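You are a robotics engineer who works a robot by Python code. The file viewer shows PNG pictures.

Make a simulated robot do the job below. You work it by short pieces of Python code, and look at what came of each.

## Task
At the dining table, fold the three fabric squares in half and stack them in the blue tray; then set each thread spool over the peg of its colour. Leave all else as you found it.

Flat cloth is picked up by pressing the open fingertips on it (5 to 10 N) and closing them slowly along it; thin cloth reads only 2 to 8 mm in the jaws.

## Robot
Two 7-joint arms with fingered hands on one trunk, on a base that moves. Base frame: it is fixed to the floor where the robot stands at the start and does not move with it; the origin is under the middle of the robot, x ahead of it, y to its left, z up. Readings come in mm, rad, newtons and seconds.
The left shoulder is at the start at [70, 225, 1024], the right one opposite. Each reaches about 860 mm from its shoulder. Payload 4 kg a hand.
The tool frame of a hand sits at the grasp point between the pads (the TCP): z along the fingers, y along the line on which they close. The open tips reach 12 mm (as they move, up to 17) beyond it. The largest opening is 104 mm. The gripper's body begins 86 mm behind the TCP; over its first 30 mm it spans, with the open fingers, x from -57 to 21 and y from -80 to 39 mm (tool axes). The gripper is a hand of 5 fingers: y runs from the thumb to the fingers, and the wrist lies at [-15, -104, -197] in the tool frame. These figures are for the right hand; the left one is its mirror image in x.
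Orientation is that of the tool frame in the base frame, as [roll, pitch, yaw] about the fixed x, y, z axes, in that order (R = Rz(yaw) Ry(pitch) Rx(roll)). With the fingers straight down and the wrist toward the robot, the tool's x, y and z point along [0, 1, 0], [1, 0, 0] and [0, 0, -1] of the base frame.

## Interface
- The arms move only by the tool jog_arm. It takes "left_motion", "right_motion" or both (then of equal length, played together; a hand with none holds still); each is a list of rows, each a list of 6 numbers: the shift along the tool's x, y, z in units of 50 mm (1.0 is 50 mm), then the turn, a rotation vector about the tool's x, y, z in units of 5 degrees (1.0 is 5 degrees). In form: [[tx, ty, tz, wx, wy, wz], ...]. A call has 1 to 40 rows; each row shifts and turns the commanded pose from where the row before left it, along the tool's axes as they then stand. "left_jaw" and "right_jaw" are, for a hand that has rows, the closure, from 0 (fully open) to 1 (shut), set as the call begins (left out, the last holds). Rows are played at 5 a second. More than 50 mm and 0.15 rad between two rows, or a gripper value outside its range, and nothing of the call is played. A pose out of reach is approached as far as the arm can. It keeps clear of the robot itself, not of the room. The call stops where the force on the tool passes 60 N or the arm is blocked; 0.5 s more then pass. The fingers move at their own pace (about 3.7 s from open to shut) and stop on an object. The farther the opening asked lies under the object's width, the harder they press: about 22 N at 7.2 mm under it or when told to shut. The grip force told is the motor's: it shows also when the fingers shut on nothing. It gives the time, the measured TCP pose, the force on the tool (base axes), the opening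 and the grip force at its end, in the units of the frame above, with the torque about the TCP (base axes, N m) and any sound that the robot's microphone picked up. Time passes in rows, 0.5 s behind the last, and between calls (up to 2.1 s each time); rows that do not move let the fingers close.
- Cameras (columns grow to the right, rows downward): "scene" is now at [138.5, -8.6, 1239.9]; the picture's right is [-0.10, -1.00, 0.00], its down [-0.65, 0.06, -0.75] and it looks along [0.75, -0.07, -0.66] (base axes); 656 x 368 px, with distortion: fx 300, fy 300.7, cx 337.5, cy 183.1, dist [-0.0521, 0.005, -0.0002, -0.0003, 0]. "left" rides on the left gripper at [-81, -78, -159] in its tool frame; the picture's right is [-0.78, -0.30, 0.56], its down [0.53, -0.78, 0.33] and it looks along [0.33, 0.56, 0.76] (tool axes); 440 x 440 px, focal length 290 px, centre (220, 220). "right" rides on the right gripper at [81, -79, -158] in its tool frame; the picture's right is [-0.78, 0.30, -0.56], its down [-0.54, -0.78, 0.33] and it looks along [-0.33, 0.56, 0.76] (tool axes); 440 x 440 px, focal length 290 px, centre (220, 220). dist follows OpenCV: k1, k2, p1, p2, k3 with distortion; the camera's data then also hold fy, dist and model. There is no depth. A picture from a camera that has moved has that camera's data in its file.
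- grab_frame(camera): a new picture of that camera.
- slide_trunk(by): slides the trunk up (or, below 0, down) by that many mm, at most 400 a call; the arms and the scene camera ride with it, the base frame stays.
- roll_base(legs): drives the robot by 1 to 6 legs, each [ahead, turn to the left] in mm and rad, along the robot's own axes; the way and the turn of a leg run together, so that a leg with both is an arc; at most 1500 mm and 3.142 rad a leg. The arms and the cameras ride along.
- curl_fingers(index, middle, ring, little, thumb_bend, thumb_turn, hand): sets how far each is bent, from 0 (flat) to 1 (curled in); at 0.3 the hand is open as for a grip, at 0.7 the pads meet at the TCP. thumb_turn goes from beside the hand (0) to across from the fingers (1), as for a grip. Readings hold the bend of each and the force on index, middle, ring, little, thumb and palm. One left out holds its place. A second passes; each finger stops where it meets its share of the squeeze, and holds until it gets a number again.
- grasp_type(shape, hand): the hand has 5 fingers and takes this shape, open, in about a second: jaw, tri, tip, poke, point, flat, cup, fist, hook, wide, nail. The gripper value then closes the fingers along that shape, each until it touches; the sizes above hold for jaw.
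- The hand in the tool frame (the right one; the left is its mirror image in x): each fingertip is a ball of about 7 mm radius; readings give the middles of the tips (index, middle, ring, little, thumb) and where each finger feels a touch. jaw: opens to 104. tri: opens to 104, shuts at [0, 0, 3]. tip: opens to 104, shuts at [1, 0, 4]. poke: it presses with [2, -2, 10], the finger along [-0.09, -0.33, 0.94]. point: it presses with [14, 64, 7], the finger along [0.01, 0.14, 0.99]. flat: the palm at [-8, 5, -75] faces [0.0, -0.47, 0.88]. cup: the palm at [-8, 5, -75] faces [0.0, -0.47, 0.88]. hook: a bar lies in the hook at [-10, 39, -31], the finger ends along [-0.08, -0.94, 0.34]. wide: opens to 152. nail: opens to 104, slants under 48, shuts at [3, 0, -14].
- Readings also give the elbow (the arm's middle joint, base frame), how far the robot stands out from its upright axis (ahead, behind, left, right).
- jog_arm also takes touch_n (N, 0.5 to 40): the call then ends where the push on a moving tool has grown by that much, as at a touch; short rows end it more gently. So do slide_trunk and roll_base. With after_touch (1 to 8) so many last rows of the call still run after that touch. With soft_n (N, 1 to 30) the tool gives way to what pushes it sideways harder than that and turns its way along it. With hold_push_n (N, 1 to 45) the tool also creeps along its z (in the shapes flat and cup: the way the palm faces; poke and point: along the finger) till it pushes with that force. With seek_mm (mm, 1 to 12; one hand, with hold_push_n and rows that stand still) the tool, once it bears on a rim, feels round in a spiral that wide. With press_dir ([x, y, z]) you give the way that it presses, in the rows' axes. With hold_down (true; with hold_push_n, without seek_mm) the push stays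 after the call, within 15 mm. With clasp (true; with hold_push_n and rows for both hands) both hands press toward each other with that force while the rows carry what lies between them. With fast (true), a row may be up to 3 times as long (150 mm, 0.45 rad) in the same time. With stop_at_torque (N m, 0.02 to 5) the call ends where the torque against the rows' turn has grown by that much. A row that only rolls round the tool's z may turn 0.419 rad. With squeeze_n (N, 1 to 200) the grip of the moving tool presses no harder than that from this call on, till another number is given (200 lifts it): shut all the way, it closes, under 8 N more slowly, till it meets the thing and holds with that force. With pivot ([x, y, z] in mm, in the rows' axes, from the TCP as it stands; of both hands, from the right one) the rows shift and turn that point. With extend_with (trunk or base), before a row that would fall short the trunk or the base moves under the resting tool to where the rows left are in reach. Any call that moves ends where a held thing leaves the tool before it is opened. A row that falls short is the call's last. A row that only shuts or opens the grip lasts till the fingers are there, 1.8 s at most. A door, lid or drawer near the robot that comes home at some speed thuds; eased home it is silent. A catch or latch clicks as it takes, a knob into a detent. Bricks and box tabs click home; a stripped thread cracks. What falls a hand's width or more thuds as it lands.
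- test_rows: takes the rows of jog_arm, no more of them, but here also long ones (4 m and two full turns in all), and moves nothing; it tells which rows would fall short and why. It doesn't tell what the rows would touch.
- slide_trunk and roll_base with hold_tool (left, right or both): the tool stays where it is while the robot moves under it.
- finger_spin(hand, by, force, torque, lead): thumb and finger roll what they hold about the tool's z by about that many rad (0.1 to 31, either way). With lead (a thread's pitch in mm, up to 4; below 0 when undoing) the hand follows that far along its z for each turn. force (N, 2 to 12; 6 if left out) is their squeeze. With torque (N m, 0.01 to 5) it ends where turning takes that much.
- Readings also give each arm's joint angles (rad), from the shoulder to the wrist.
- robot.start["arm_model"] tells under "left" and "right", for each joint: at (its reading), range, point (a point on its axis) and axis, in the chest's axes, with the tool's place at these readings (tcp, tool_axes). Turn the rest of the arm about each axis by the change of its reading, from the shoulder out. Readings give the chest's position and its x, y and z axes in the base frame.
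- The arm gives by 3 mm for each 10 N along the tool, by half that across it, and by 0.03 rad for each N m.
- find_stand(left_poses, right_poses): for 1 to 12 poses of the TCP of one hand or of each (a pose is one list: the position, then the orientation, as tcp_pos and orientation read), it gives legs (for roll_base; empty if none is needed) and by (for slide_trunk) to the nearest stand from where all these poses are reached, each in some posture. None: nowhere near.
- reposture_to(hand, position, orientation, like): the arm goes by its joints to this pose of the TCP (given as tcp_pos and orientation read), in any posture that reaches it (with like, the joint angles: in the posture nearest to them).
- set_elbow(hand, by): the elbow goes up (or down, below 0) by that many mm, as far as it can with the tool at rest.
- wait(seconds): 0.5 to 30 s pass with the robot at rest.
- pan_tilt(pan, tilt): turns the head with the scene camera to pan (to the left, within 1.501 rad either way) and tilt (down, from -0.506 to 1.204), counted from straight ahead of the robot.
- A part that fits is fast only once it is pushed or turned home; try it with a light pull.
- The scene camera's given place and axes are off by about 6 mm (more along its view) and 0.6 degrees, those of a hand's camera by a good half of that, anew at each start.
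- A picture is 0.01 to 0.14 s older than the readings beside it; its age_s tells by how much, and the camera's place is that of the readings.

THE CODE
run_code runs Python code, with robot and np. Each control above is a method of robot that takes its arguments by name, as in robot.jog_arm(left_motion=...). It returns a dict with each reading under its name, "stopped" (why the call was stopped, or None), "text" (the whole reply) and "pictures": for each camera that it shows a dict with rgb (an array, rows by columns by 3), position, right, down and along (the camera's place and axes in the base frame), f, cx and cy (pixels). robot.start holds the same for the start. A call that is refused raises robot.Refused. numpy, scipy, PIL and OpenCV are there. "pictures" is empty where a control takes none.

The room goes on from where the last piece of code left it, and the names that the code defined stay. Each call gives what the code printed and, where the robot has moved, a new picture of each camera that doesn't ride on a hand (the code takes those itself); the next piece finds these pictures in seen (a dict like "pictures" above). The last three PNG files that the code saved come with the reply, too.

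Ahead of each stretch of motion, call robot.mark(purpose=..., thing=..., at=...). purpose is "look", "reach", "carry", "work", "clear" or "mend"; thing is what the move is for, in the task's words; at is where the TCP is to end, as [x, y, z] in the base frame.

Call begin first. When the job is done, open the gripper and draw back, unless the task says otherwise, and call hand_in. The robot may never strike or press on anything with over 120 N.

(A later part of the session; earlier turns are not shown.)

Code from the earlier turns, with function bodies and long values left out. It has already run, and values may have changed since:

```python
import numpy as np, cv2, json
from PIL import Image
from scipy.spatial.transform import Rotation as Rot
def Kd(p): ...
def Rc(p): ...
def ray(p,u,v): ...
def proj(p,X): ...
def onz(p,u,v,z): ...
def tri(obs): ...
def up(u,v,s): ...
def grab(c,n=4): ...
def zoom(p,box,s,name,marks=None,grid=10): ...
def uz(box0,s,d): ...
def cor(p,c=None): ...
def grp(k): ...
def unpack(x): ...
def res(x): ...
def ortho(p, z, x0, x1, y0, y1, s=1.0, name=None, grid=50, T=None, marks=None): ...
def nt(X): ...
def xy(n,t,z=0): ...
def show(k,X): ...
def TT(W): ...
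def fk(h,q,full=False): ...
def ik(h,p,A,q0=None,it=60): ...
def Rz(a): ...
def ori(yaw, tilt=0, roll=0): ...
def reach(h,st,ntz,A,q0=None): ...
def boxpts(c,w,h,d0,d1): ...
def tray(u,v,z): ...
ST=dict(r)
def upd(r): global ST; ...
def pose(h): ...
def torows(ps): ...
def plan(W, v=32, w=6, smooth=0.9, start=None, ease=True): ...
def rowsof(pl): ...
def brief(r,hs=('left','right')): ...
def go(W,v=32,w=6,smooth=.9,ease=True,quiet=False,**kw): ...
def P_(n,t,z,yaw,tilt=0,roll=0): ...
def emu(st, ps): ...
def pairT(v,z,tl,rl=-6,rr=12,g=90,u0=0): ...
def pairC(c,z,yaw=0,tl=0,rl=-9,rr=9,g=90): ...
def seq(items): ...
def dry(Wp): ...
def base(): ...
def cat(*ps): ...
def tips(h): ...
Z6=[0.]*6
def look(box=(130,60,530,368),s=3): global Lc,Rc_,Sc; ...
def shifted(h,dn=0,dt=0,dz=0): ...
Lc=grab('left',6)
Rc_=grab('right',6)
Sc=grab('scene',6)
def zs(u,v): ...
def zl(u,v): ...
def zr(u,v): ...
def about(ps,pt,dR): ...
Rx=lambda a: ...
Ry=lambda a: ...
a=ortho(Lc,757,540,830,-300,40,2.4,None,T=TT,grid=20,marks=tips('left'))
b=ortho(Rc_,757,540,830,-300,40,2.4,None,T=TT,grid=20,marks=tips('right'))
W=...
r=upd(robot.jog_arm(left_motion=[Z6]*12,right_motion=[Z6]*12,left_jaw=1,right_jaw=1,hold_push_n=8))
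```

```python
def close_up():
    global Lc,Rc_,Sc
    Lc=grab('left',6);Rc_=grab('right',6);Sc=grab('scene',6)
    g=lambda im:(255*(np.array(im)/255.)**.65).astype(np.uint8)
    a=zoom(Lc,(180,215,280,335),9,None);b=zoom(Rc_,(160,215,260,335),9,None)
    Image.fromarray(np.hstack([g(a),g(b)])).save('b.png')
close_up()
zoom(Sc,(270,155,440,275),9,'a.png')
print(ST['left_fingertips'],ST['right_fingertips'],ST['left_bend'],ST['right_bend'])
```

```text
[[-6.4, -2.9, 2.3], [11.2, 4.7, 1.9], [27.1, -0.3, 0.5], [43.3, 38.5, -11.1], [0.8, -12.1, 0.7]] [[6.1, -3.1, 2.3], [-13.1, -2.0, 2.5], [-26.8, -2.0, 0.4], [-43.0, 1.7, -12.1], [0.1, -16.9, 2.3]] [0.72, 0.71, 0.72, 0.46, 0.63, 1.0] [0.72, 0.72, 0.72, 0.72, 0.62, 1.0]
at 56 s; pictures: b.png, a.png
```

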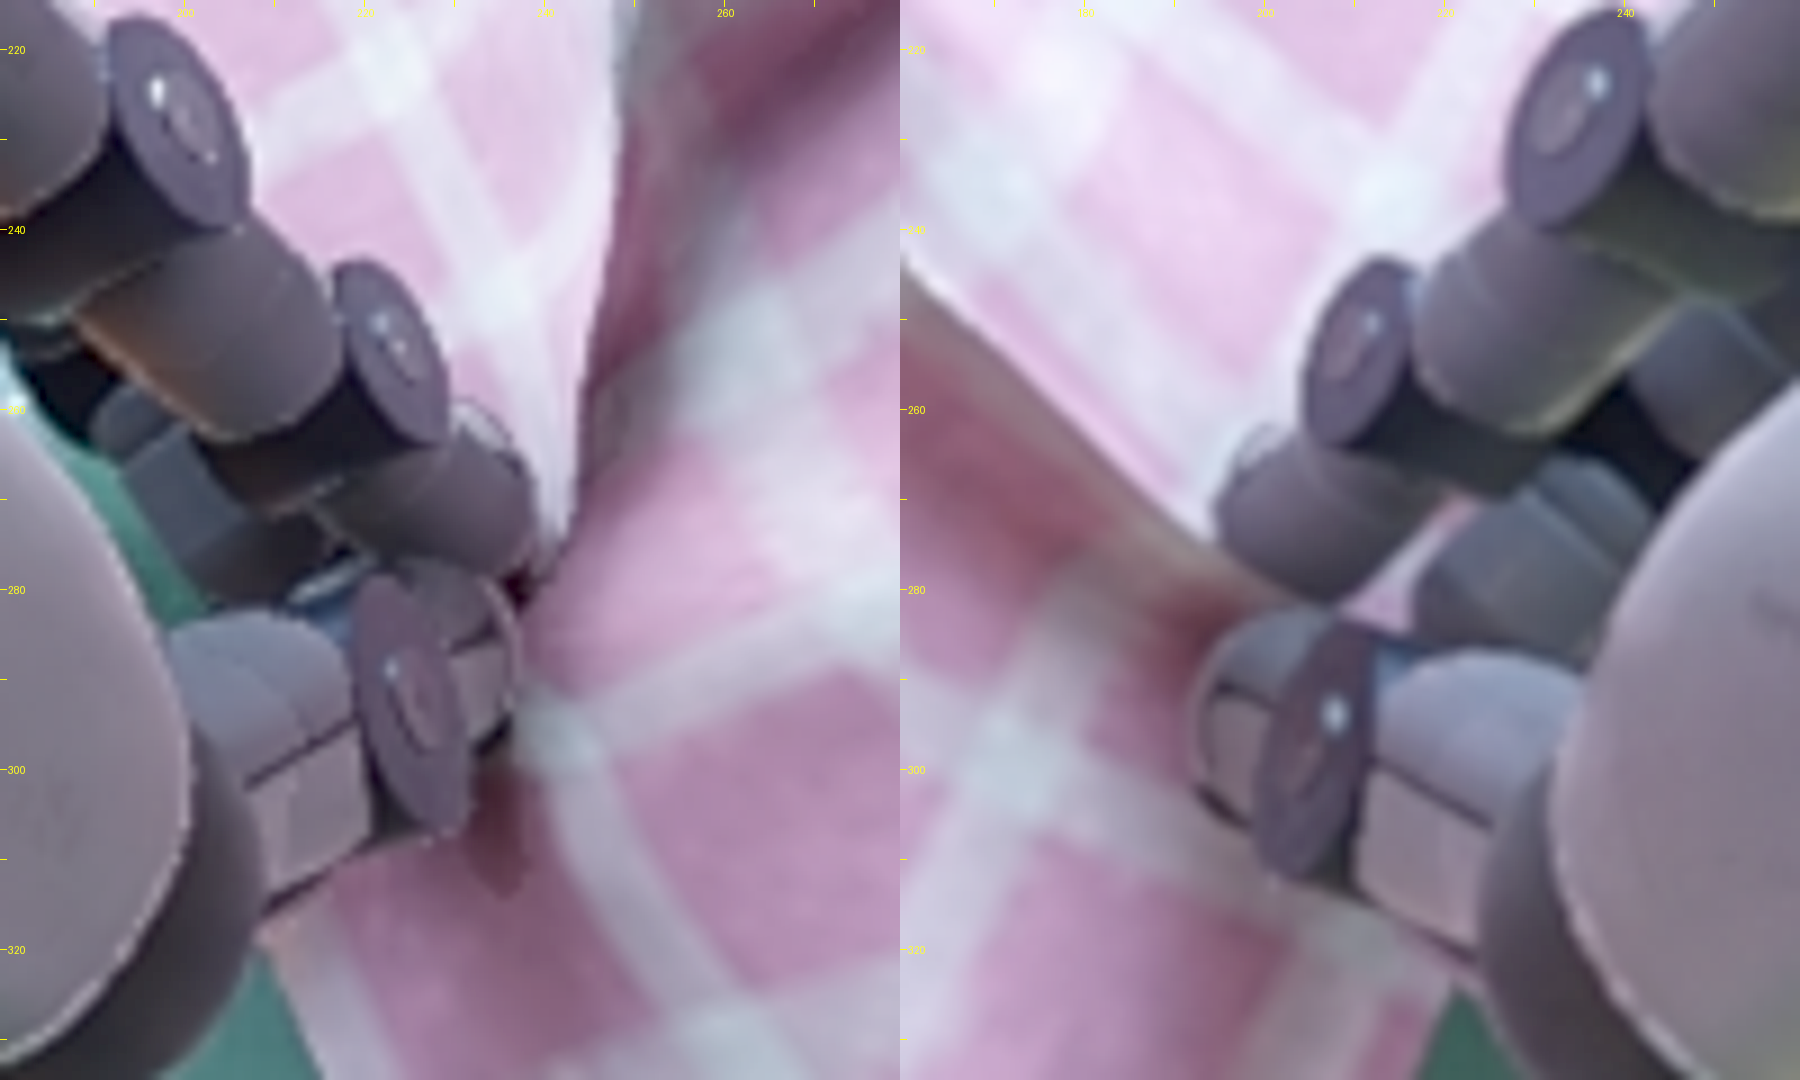

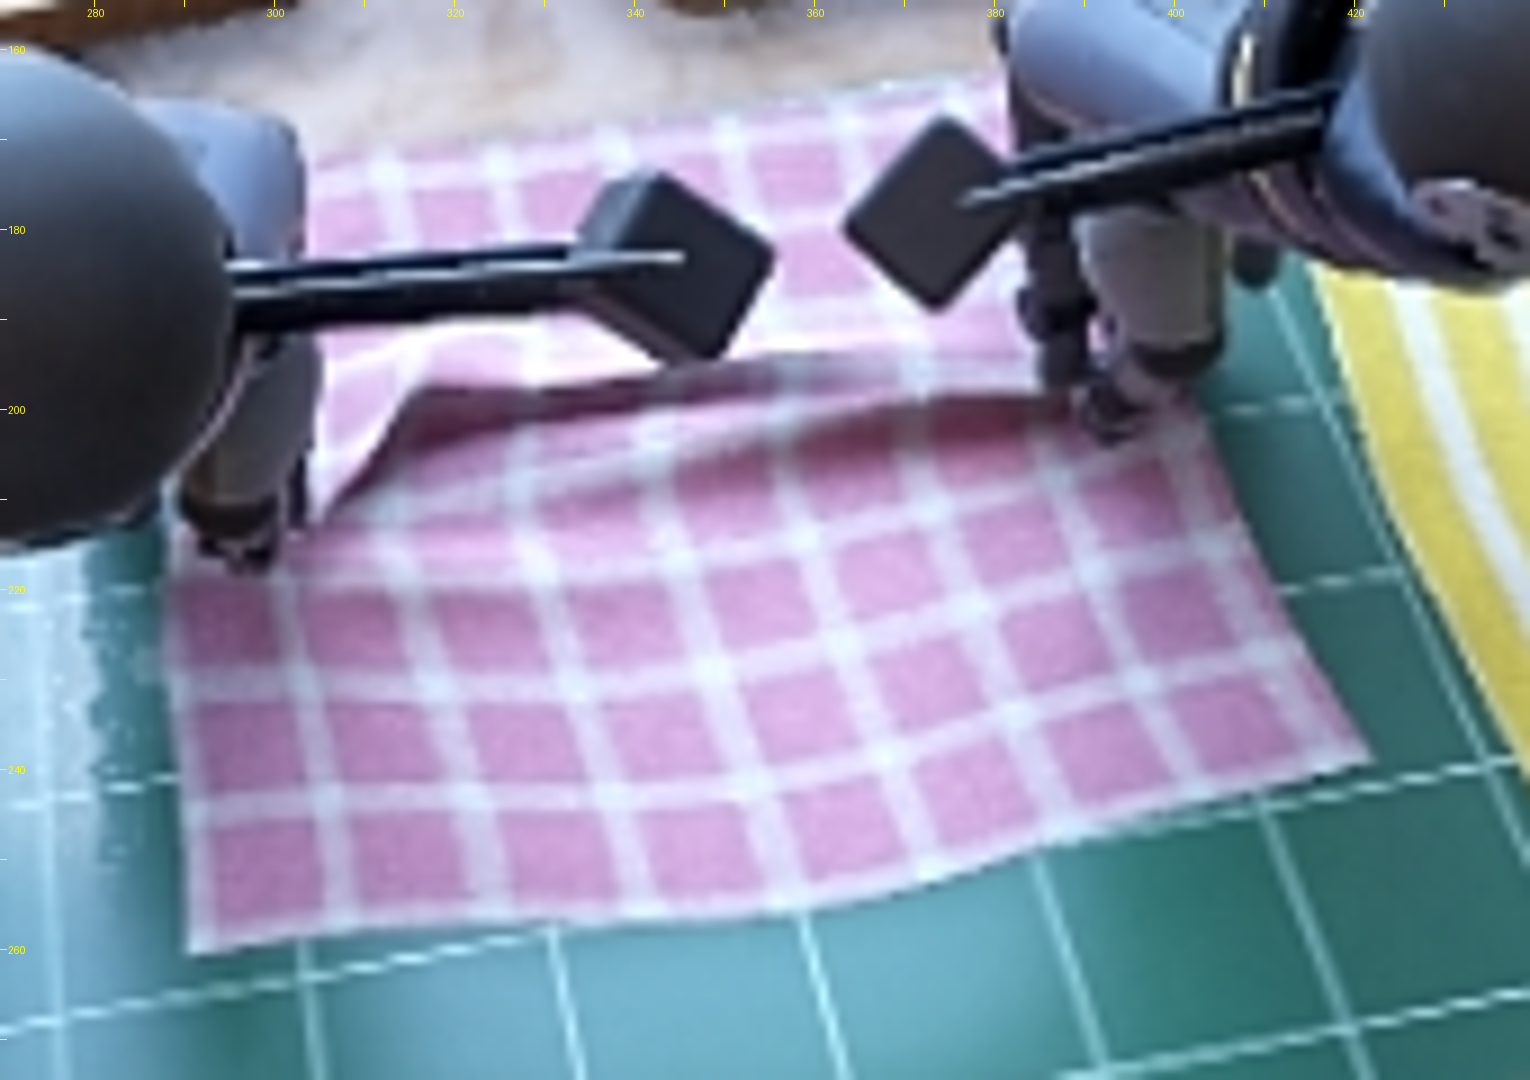

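```python
robot.mark(purpose='work',thing='pink fabric square',at=[float(x) for x in shifted('right',dz=35)[0]])
r=go({h:[shifted(h,dz=35)] for h in('left','right')},v=5)
print(ST['left_fingertips'],ST['right_fingertips'],ST['left_bend'],ST['right_bend'])
look((270,155,440,275),8)
```

```text
t 58.0 stopped None chest [194.4, 34.3, 1051.2] base [192.5, 30.8, 0.182]
  left nt [692.  -31.8 794.8] F [-1.4, 1.2, -0.9] w 0.7 g 22.0 ff [0.1, 0.0, 0.0, 0.1, 0.0, 0.1] elb [583.53 301.69 940.  ] q [1.168, 0.536, -1.344, 2.098, 0.604, -1.677, 1.422]
  right nt [ 694.9 -226.9  798.8] F [0.5, 0.3, 1.3] w 0.0 g 22.0 ff [0.0, 0.0, 0.0, 0.0, 0.0, 0.0] elb [ 410.1  -485.01  885.  ] q [0.836, 0.702, -0.881, 2.089, 0.651, -1.492, 0.796]
  > left joints allow a turn about the tool's z of: [4.189, -1.571]
  > right joints allow a turn about the tool's z of: [1.92, -3.665]
[[-6.4, -2.9, 2.3], [11.6, 4.2, 2.5], [27.1, -0.3, 0.5], [43.0, 39.9, -11.8], [3.0, -6.0, -1.2]] [[6.1, -3.3, 1.2], [-13.1, -2.0, 2.5], [-26.8, -2.0, 0.4], [-43.0, 1.7, -12.1], [1.0, -15.7, 1.7]] [0.72, 0.71, 0.72, 0.46, 0.65, 1.0] [0.72, 0.72, 0.72, 0.72, 0.62, 1.0]
at 59 s; pictures: scene, b.png, a.png
```

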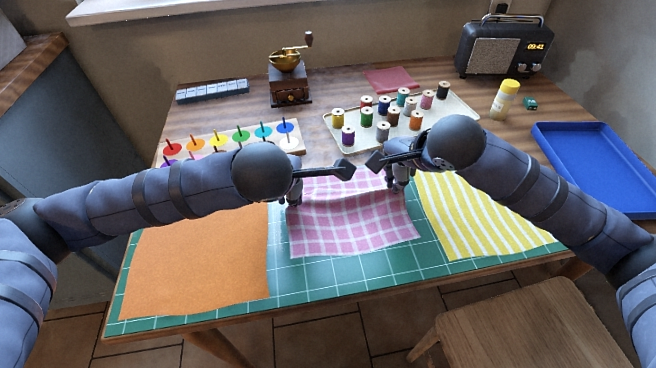

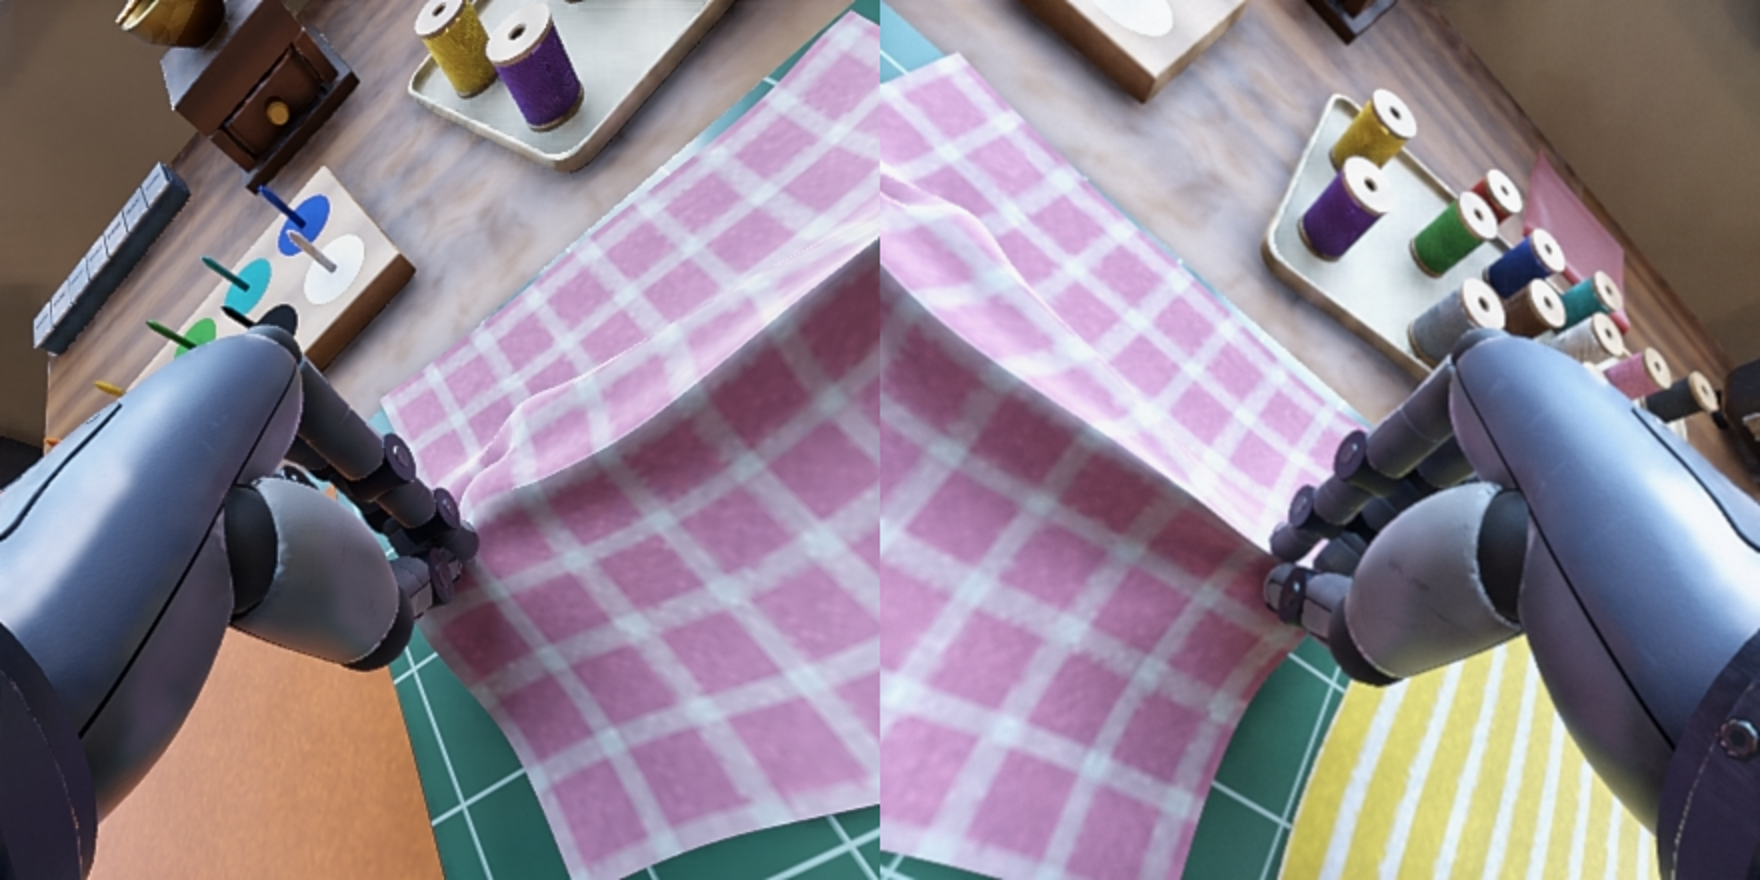

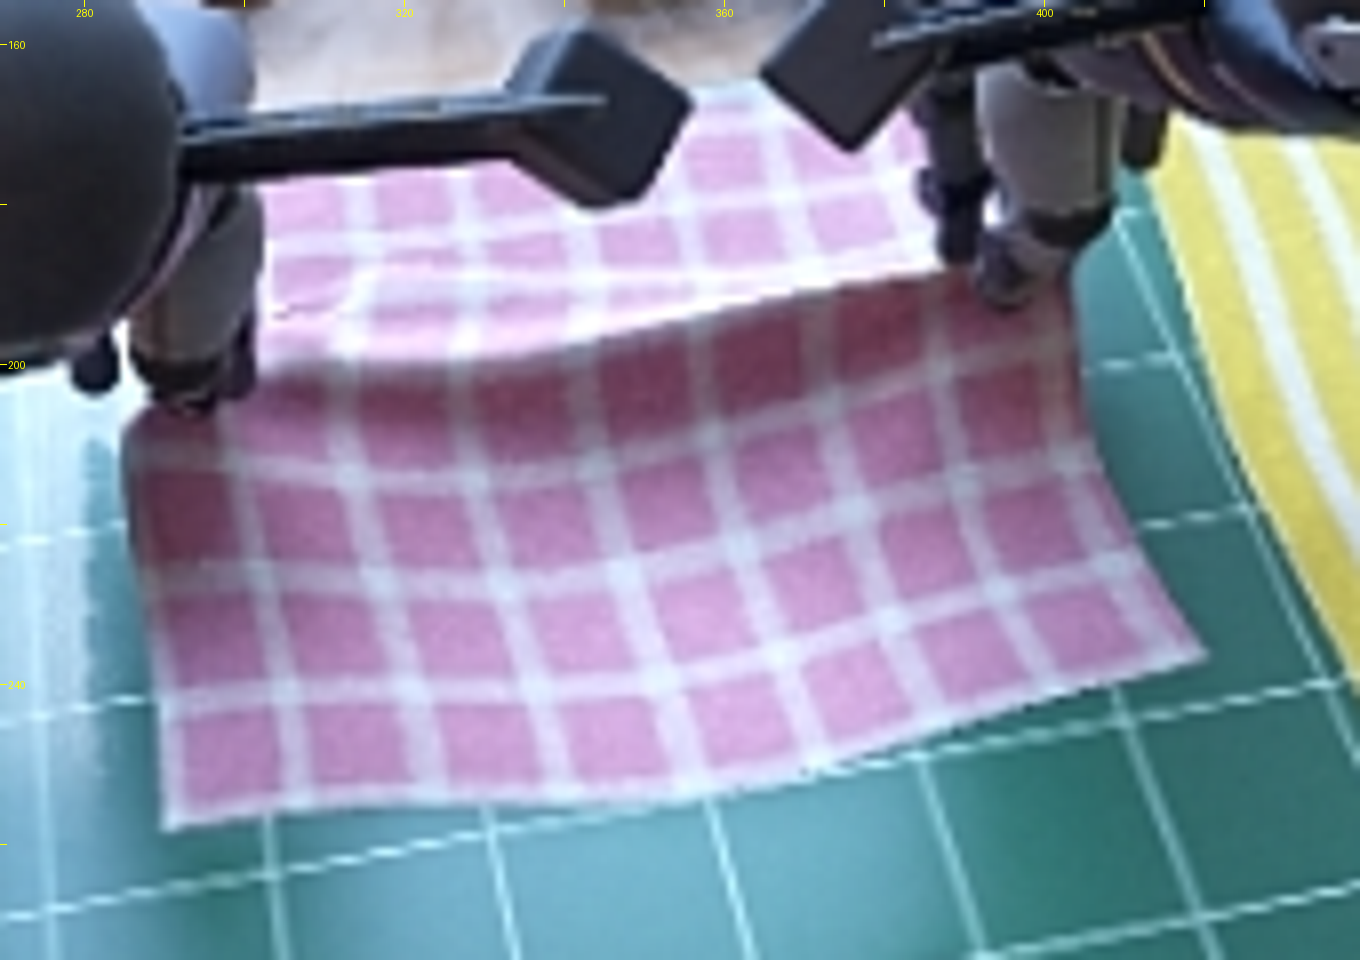

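```python
W={'left':[P_(693,-32,935,-6,3,-3)],'right':[P_(694,-227,935,6,3,3)]}
robot.mark(purpose='work',thing='pink fabric square',at=[float(x) for x in W['right'][-1][0]])
r=go(W,v=12)
print(ST['left_fingertips'],ST['right_fingertips'])
look((230,60,480,260),6)
```

```text
t 62.2 stopped None chest [194.4, 34.3, 1051.9] base [192.5, 30.8, 0.182]
  left nt [692.5 -31.6 934.2] F [-1.3, 1.8, -1.5] w 0.3 g 21.6 ff [0.0, 0.1, 0.0, 0.1, 0.0, 0.0] elb [ 604.44  298.12 1023.  ] q [1.445, 0.529, -1.187, 2.124, 0.923, -1.806, 1.419]
  right nt [ 694.5 -227.2  934.4] F [0.5, -1.3, -1.0] w 0.0 g 21.9 ff [0.1, 0.1, 0.0, 0.1, 0.0, 0.0] elb [ 456.52 -477.89  941.  ] q [1.094, 0.648, -0.723, 2.089, 0.918, -1.737, 0.796]
  > left joints allow a turn about the tool's z of: [4.189, -2.269]
  > right joints allow a turn about the tool's z of: [2.618, -3.665]
[[-6.4, -2.9, 2.3], [11.3, 3.7, 3.8], [26.9, 0.0, -0.2], [42.7, 41.6, -12.3], [3.0, -6.0, -1.2]] [[6.1, -3.3, 1.2], [-13.1, -2.0, 2.5], [-26.8, -2.0, 0.4], [-43.0, 1.7, -12.1], [1.0, -15.7, 1.7]]
at 63 s; pictures: scene, b.png, a.png
```

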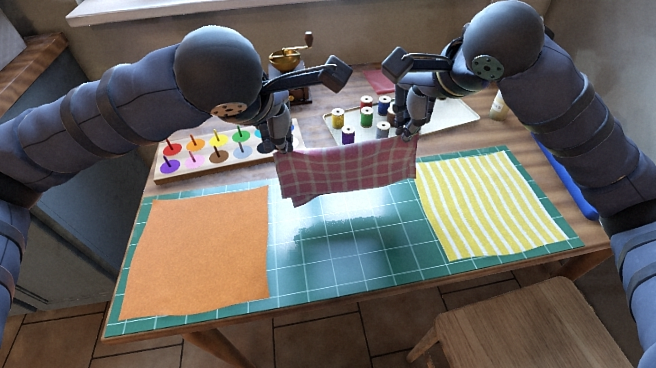

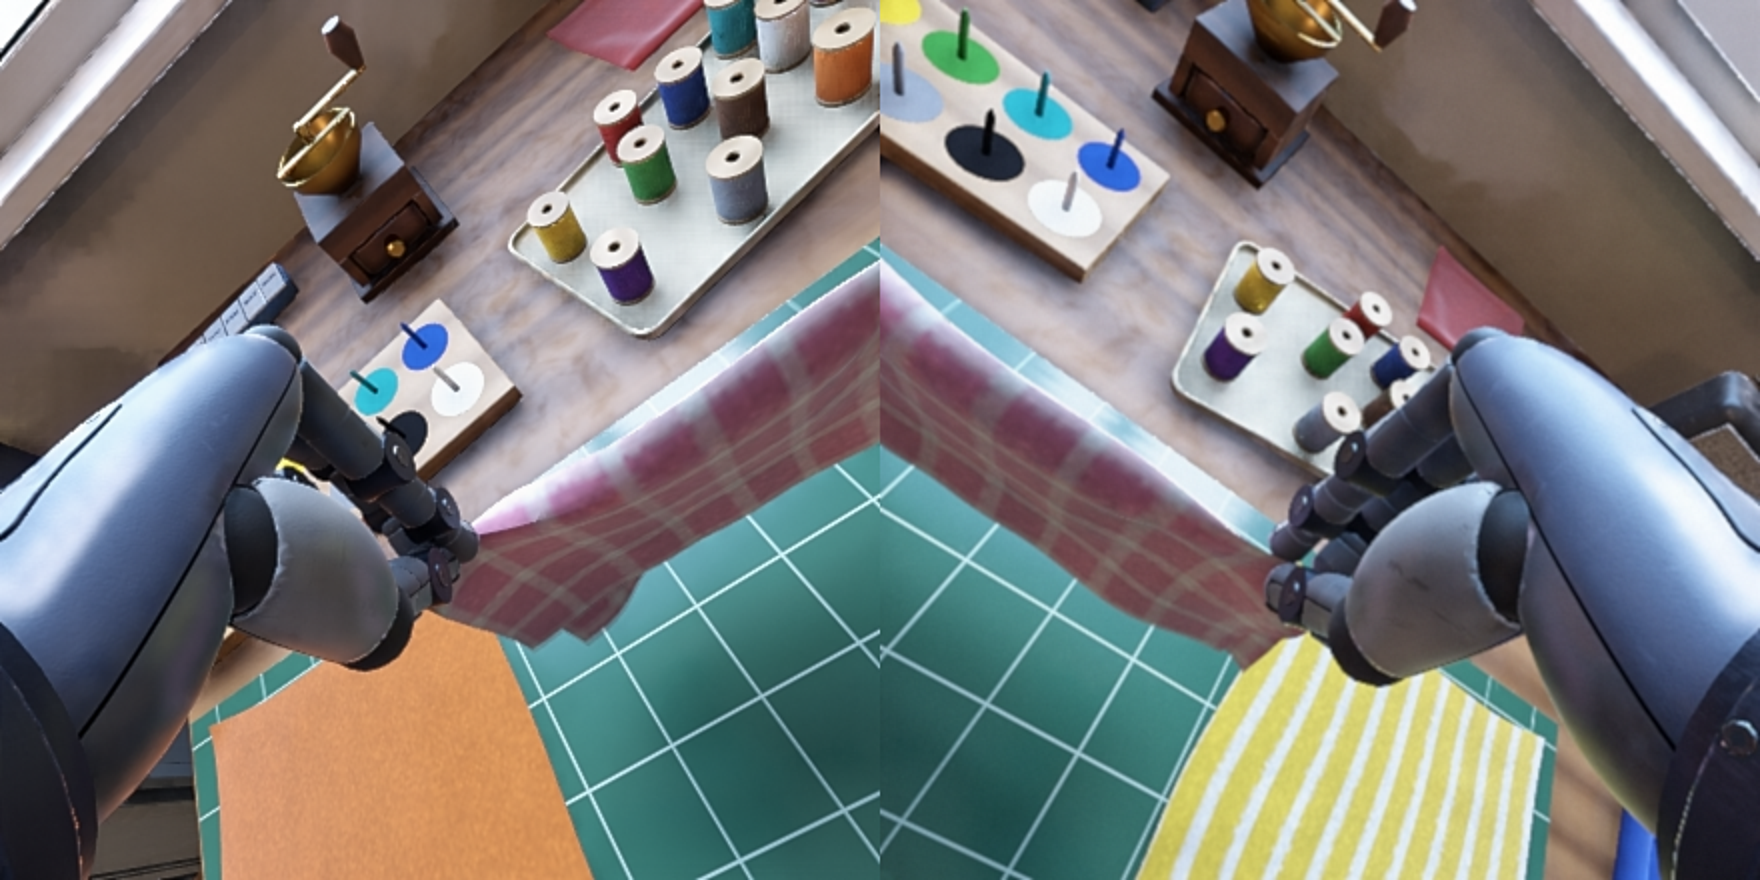

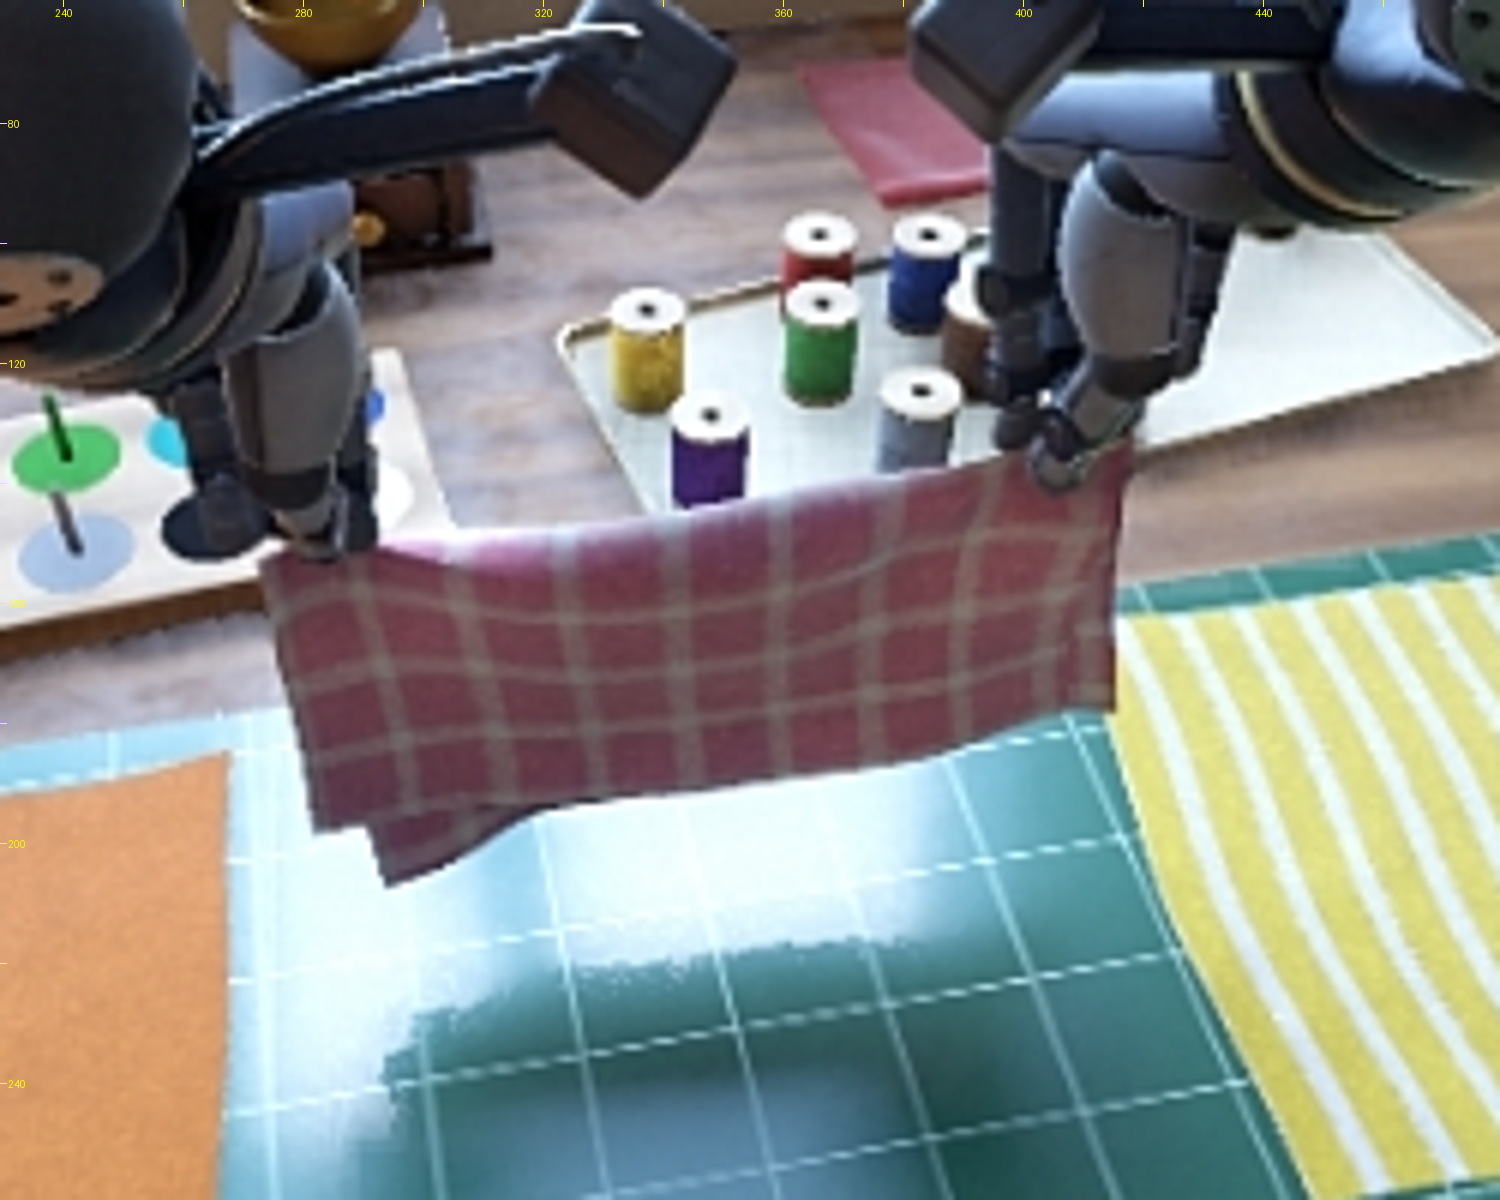

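```python
Lp,Rp,Sp=grab('left',6),grab('right',6),grab('scene',6)
sc,lc,rc=cor(Sp),cor(Lp),cor(Rp)
def zs(u,v): return 230+(u+.5)/6-.5,60+(v+.5)/6-.5
for k,o in dict(nearL=[(sc,*zs(315,835)),(lc,*up(532,648,2))],farL=[(sc,*zs(386,886)),(lc,*up(585,642,2))],nearR=[(sc,*zs(1115,714)),(rc,*up(1245-880,670,2))],topL=[(sc,*zs(260,563)),(lc,*up(432,610,2))],topR=[(sc,*zs(1135,445)),(rc,*up(1300-880,634,2))]).items():
    X,e=tri(o);print(k,nt(X),e)
g=lambda im:(255*(np.array(im)/255.)**.65).astype(np.uint8)
a=zoom(Lp,(190,210,370,350),5,None);b=zoom(Rp,(70,210,250,350),5,None)
Image.fromarray(np.hstack([g(a),g(b)])).save('b.png')
Image.fromarray(g(zoom(Sp,(265,120,430,215),10,None))).save('a.png')
```

```text
nearL [687.    -6.24 814.44] [0.1, 0.1]
farL [684.05 -24.79 787.07] [0.1, 0.1]
nearR [ 687.54 -268.22  813.13] [0.2, 0.2]
topL [680.37 -13.26 930.54] [4.8, 4.8]
topR [ 660.58 -231.44  952.14] [5.2, 5.2]
at 63 s; pictures: b.png, a.png
```

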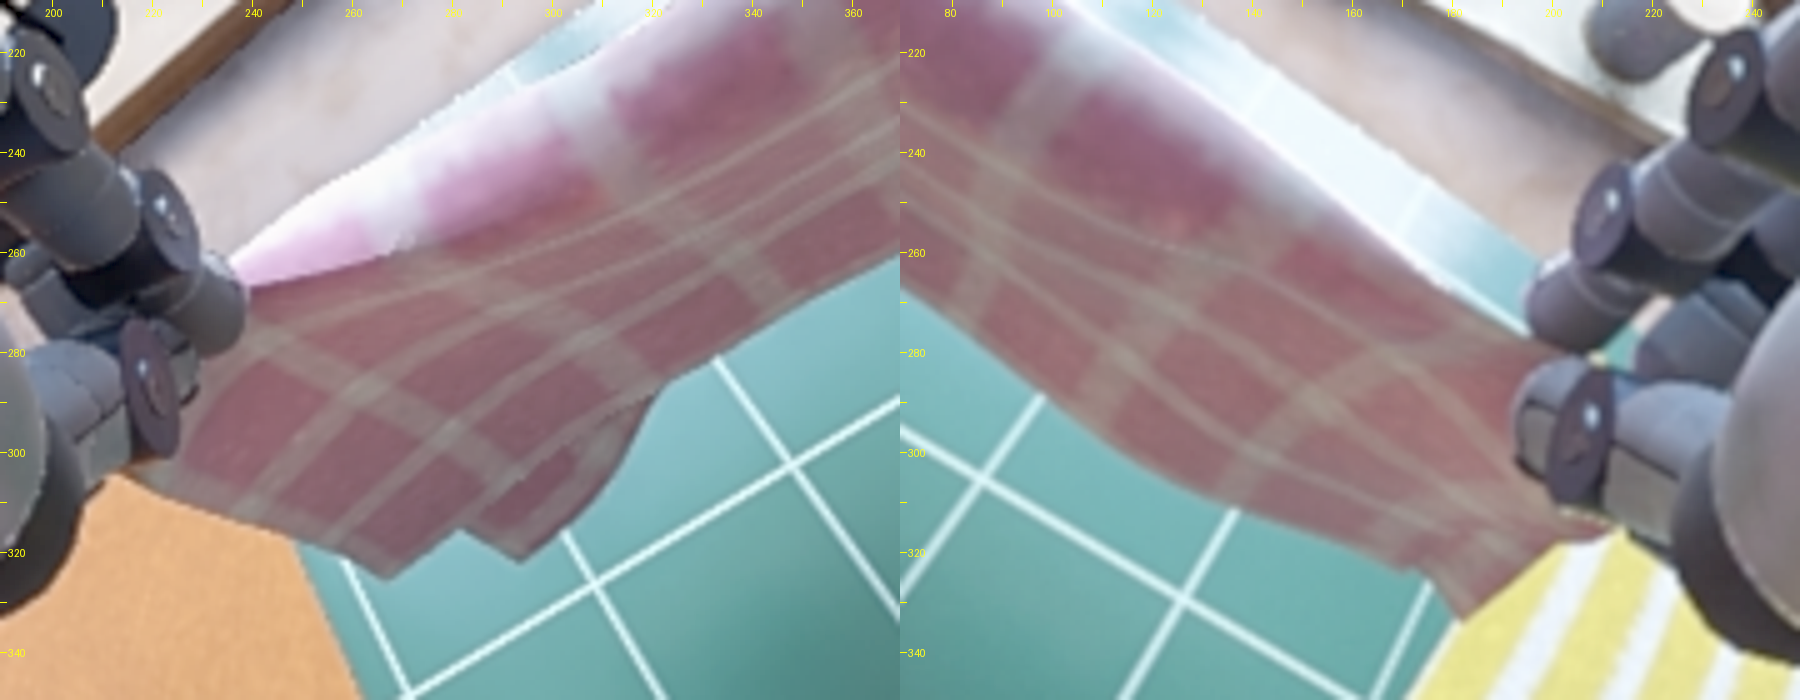

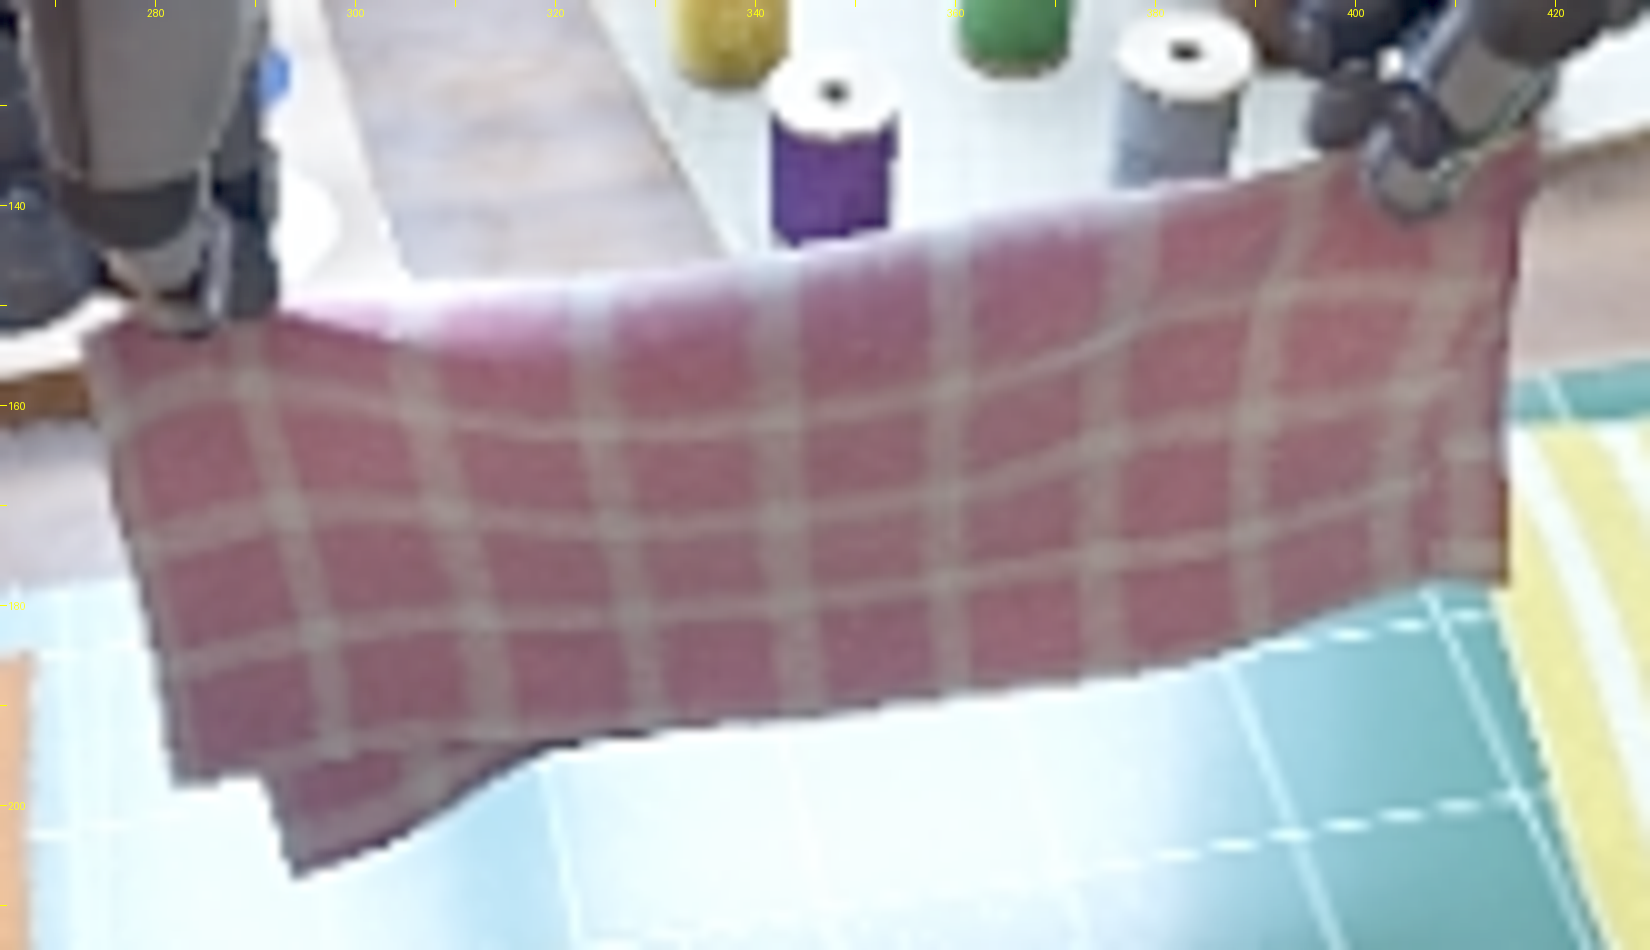

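```python
def pairR(fx,fy,z,dyaw,tl,g=97.5,yi=6,rl=-3,rr=5,st=None):
    n,t,hd=base() if st is None else st;a=np.radians(hd);c=np.array([n+fx*np.cos(a)-fy*np.sin(a),t+fx*np.sin(a)+fy*np.cos(a)])
    yw=hd+dyaw;b=np.radians(yw);l=np.array([-np.sin(b),np.cos(b)])
    return {'left':P_(*(c+g*l),z,yw-yi,tl,rl),'right':P_(*(c-g*l),z,yw+yi,tl,rr)}
# thumb shape in the tool frame
p,A=pose('right')
for k,o in dict(disc=[(sc,*zs(1062,420)),(rc,*up(1292-880,595,2))],band=[(sc,*zs(1130,372)),(rc,*up(1365-880,650,2))]).items():
    X,e=tri(o);print(k,A.T@(X-p),e)
W=cat(pairR(590,130,990,-10,15))
dry(W)
robot.mark(purpose='carry',thing='pink fabric square',at=[float(x) for x in xy(*tray(-97,60,780))])
r=go(W,v=20,w=4)
print(base());print(ST['stands out'])
for h in('left','right'):
    x,y,a=ST['robot x, y, heading'];e=Rz(-np.degrees(a))@(np.array(ST[h+'_elbow'])-[x,y,0]);print(h,e,'after turn',np.array([330,-47,0])+Rz(-77)@e)
```

```text
disc [ 14.79 -26.68 -26.33] [0.7, 0.7]
band [  6.66 -38.64 -50.41] [0.6, 0.6]
    ['every row is in reach']
t 65.9 stopped None chest [194.3, 34.3, 1048.4] base [192.5, 30.8, 0.182]
  left nt [823.5 116.  989.7] F [-1.0, 1.2, -0.7] w 0.3 g 22.4 ff [0.0, 0.1, 0.0, 0.0, 0.1, 0.0] elb [ 523.13  424.09 1023.  ] q [1.386, 0.981, -0.998, 1.868, 1.148, -1.197, 0.581]
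  right nt [766.  -70.4 990.8] F [-0.3, -0.6, 1.0] w 0.0 g 21.9 ff [0.0, 0.0, 0.0, 0.1, 0.0, 0.0] elb [ 552.87 -345.02 1014.  ] q [1.436, 0.187, -1.1, 1.794, 0.571, -1.827, 1.297]
  > left joints allow a turn about the tool's z of: [3.142, -2.967]
  > right joints allow a turn about the tool's z of: [1.92, -3.84]
[192.68 -29.67  -7.42]
[660.0, 270.0, 570.0, 330.0]
left [ 269.11  492.63 1023.  ] after turn [ 870.54 -198.39 1023.  ]
right [ 397.89 -266.21 1014.  ] after turn [ 160.11 -494.57 1014.  ]
at 66 s; pictures: scene
```

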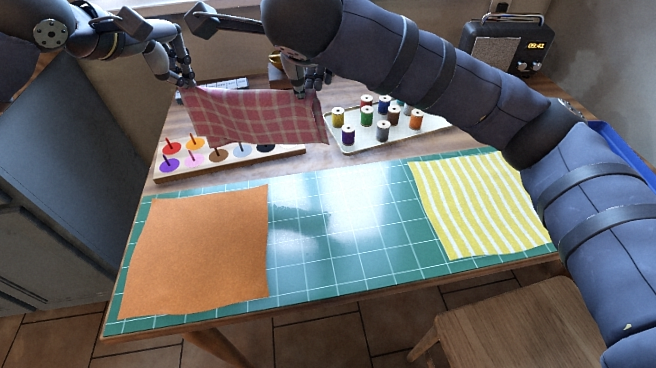

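```python
r=upd(robot.roll_base(legs=[[138,0],[0,-1.215]]));brief(r);print(base())
upd(robot.pan_tilt(pan=0.25,tilt=0.7))
look((0,0,656,368),2)
ortho(Sc,781,480,950,-950,-480,2,'c.png',T=TT,grid=20)
```

```text
t 70.7 stopped stopped in leg 2: the held thing left the tool; the commanded pose is now the measured one chest [331.2, 59.8, 1048.6] base [329.0, 54.2, 0.177]
  left nt [962.1  97.8 989.6] F [-1.7, 1.8, -0.8] w 5.1 g 21.7 ff [0.1, 0.0, 0.0, 0.0, 0.1, 0.0] elb [ 661.2   405.91 1023.  ] q [1.384, 0.981, -0.998, 1.868, 1.147, -1.197, 0.581]
  right nt [903.9 -88.7 990.7] F [0.3, -0.7, -0.2] w 0.0 g 22.4 ff [0.1, 0.2, 0.1, 0.0, 0.0, 0.0] elb [ 689.99 -362.9  1013.  ] q [1.435, 0.187, -1.1, 1.794, 0.569, -1.826, 1.295]
  > stopped in leg 2: the held thing left the tool; the commanded pose is now the measured one
[329.78 -49.23  -7.7 ]
at 72 s; pictures: scene, b.png, a.png, c.png
```

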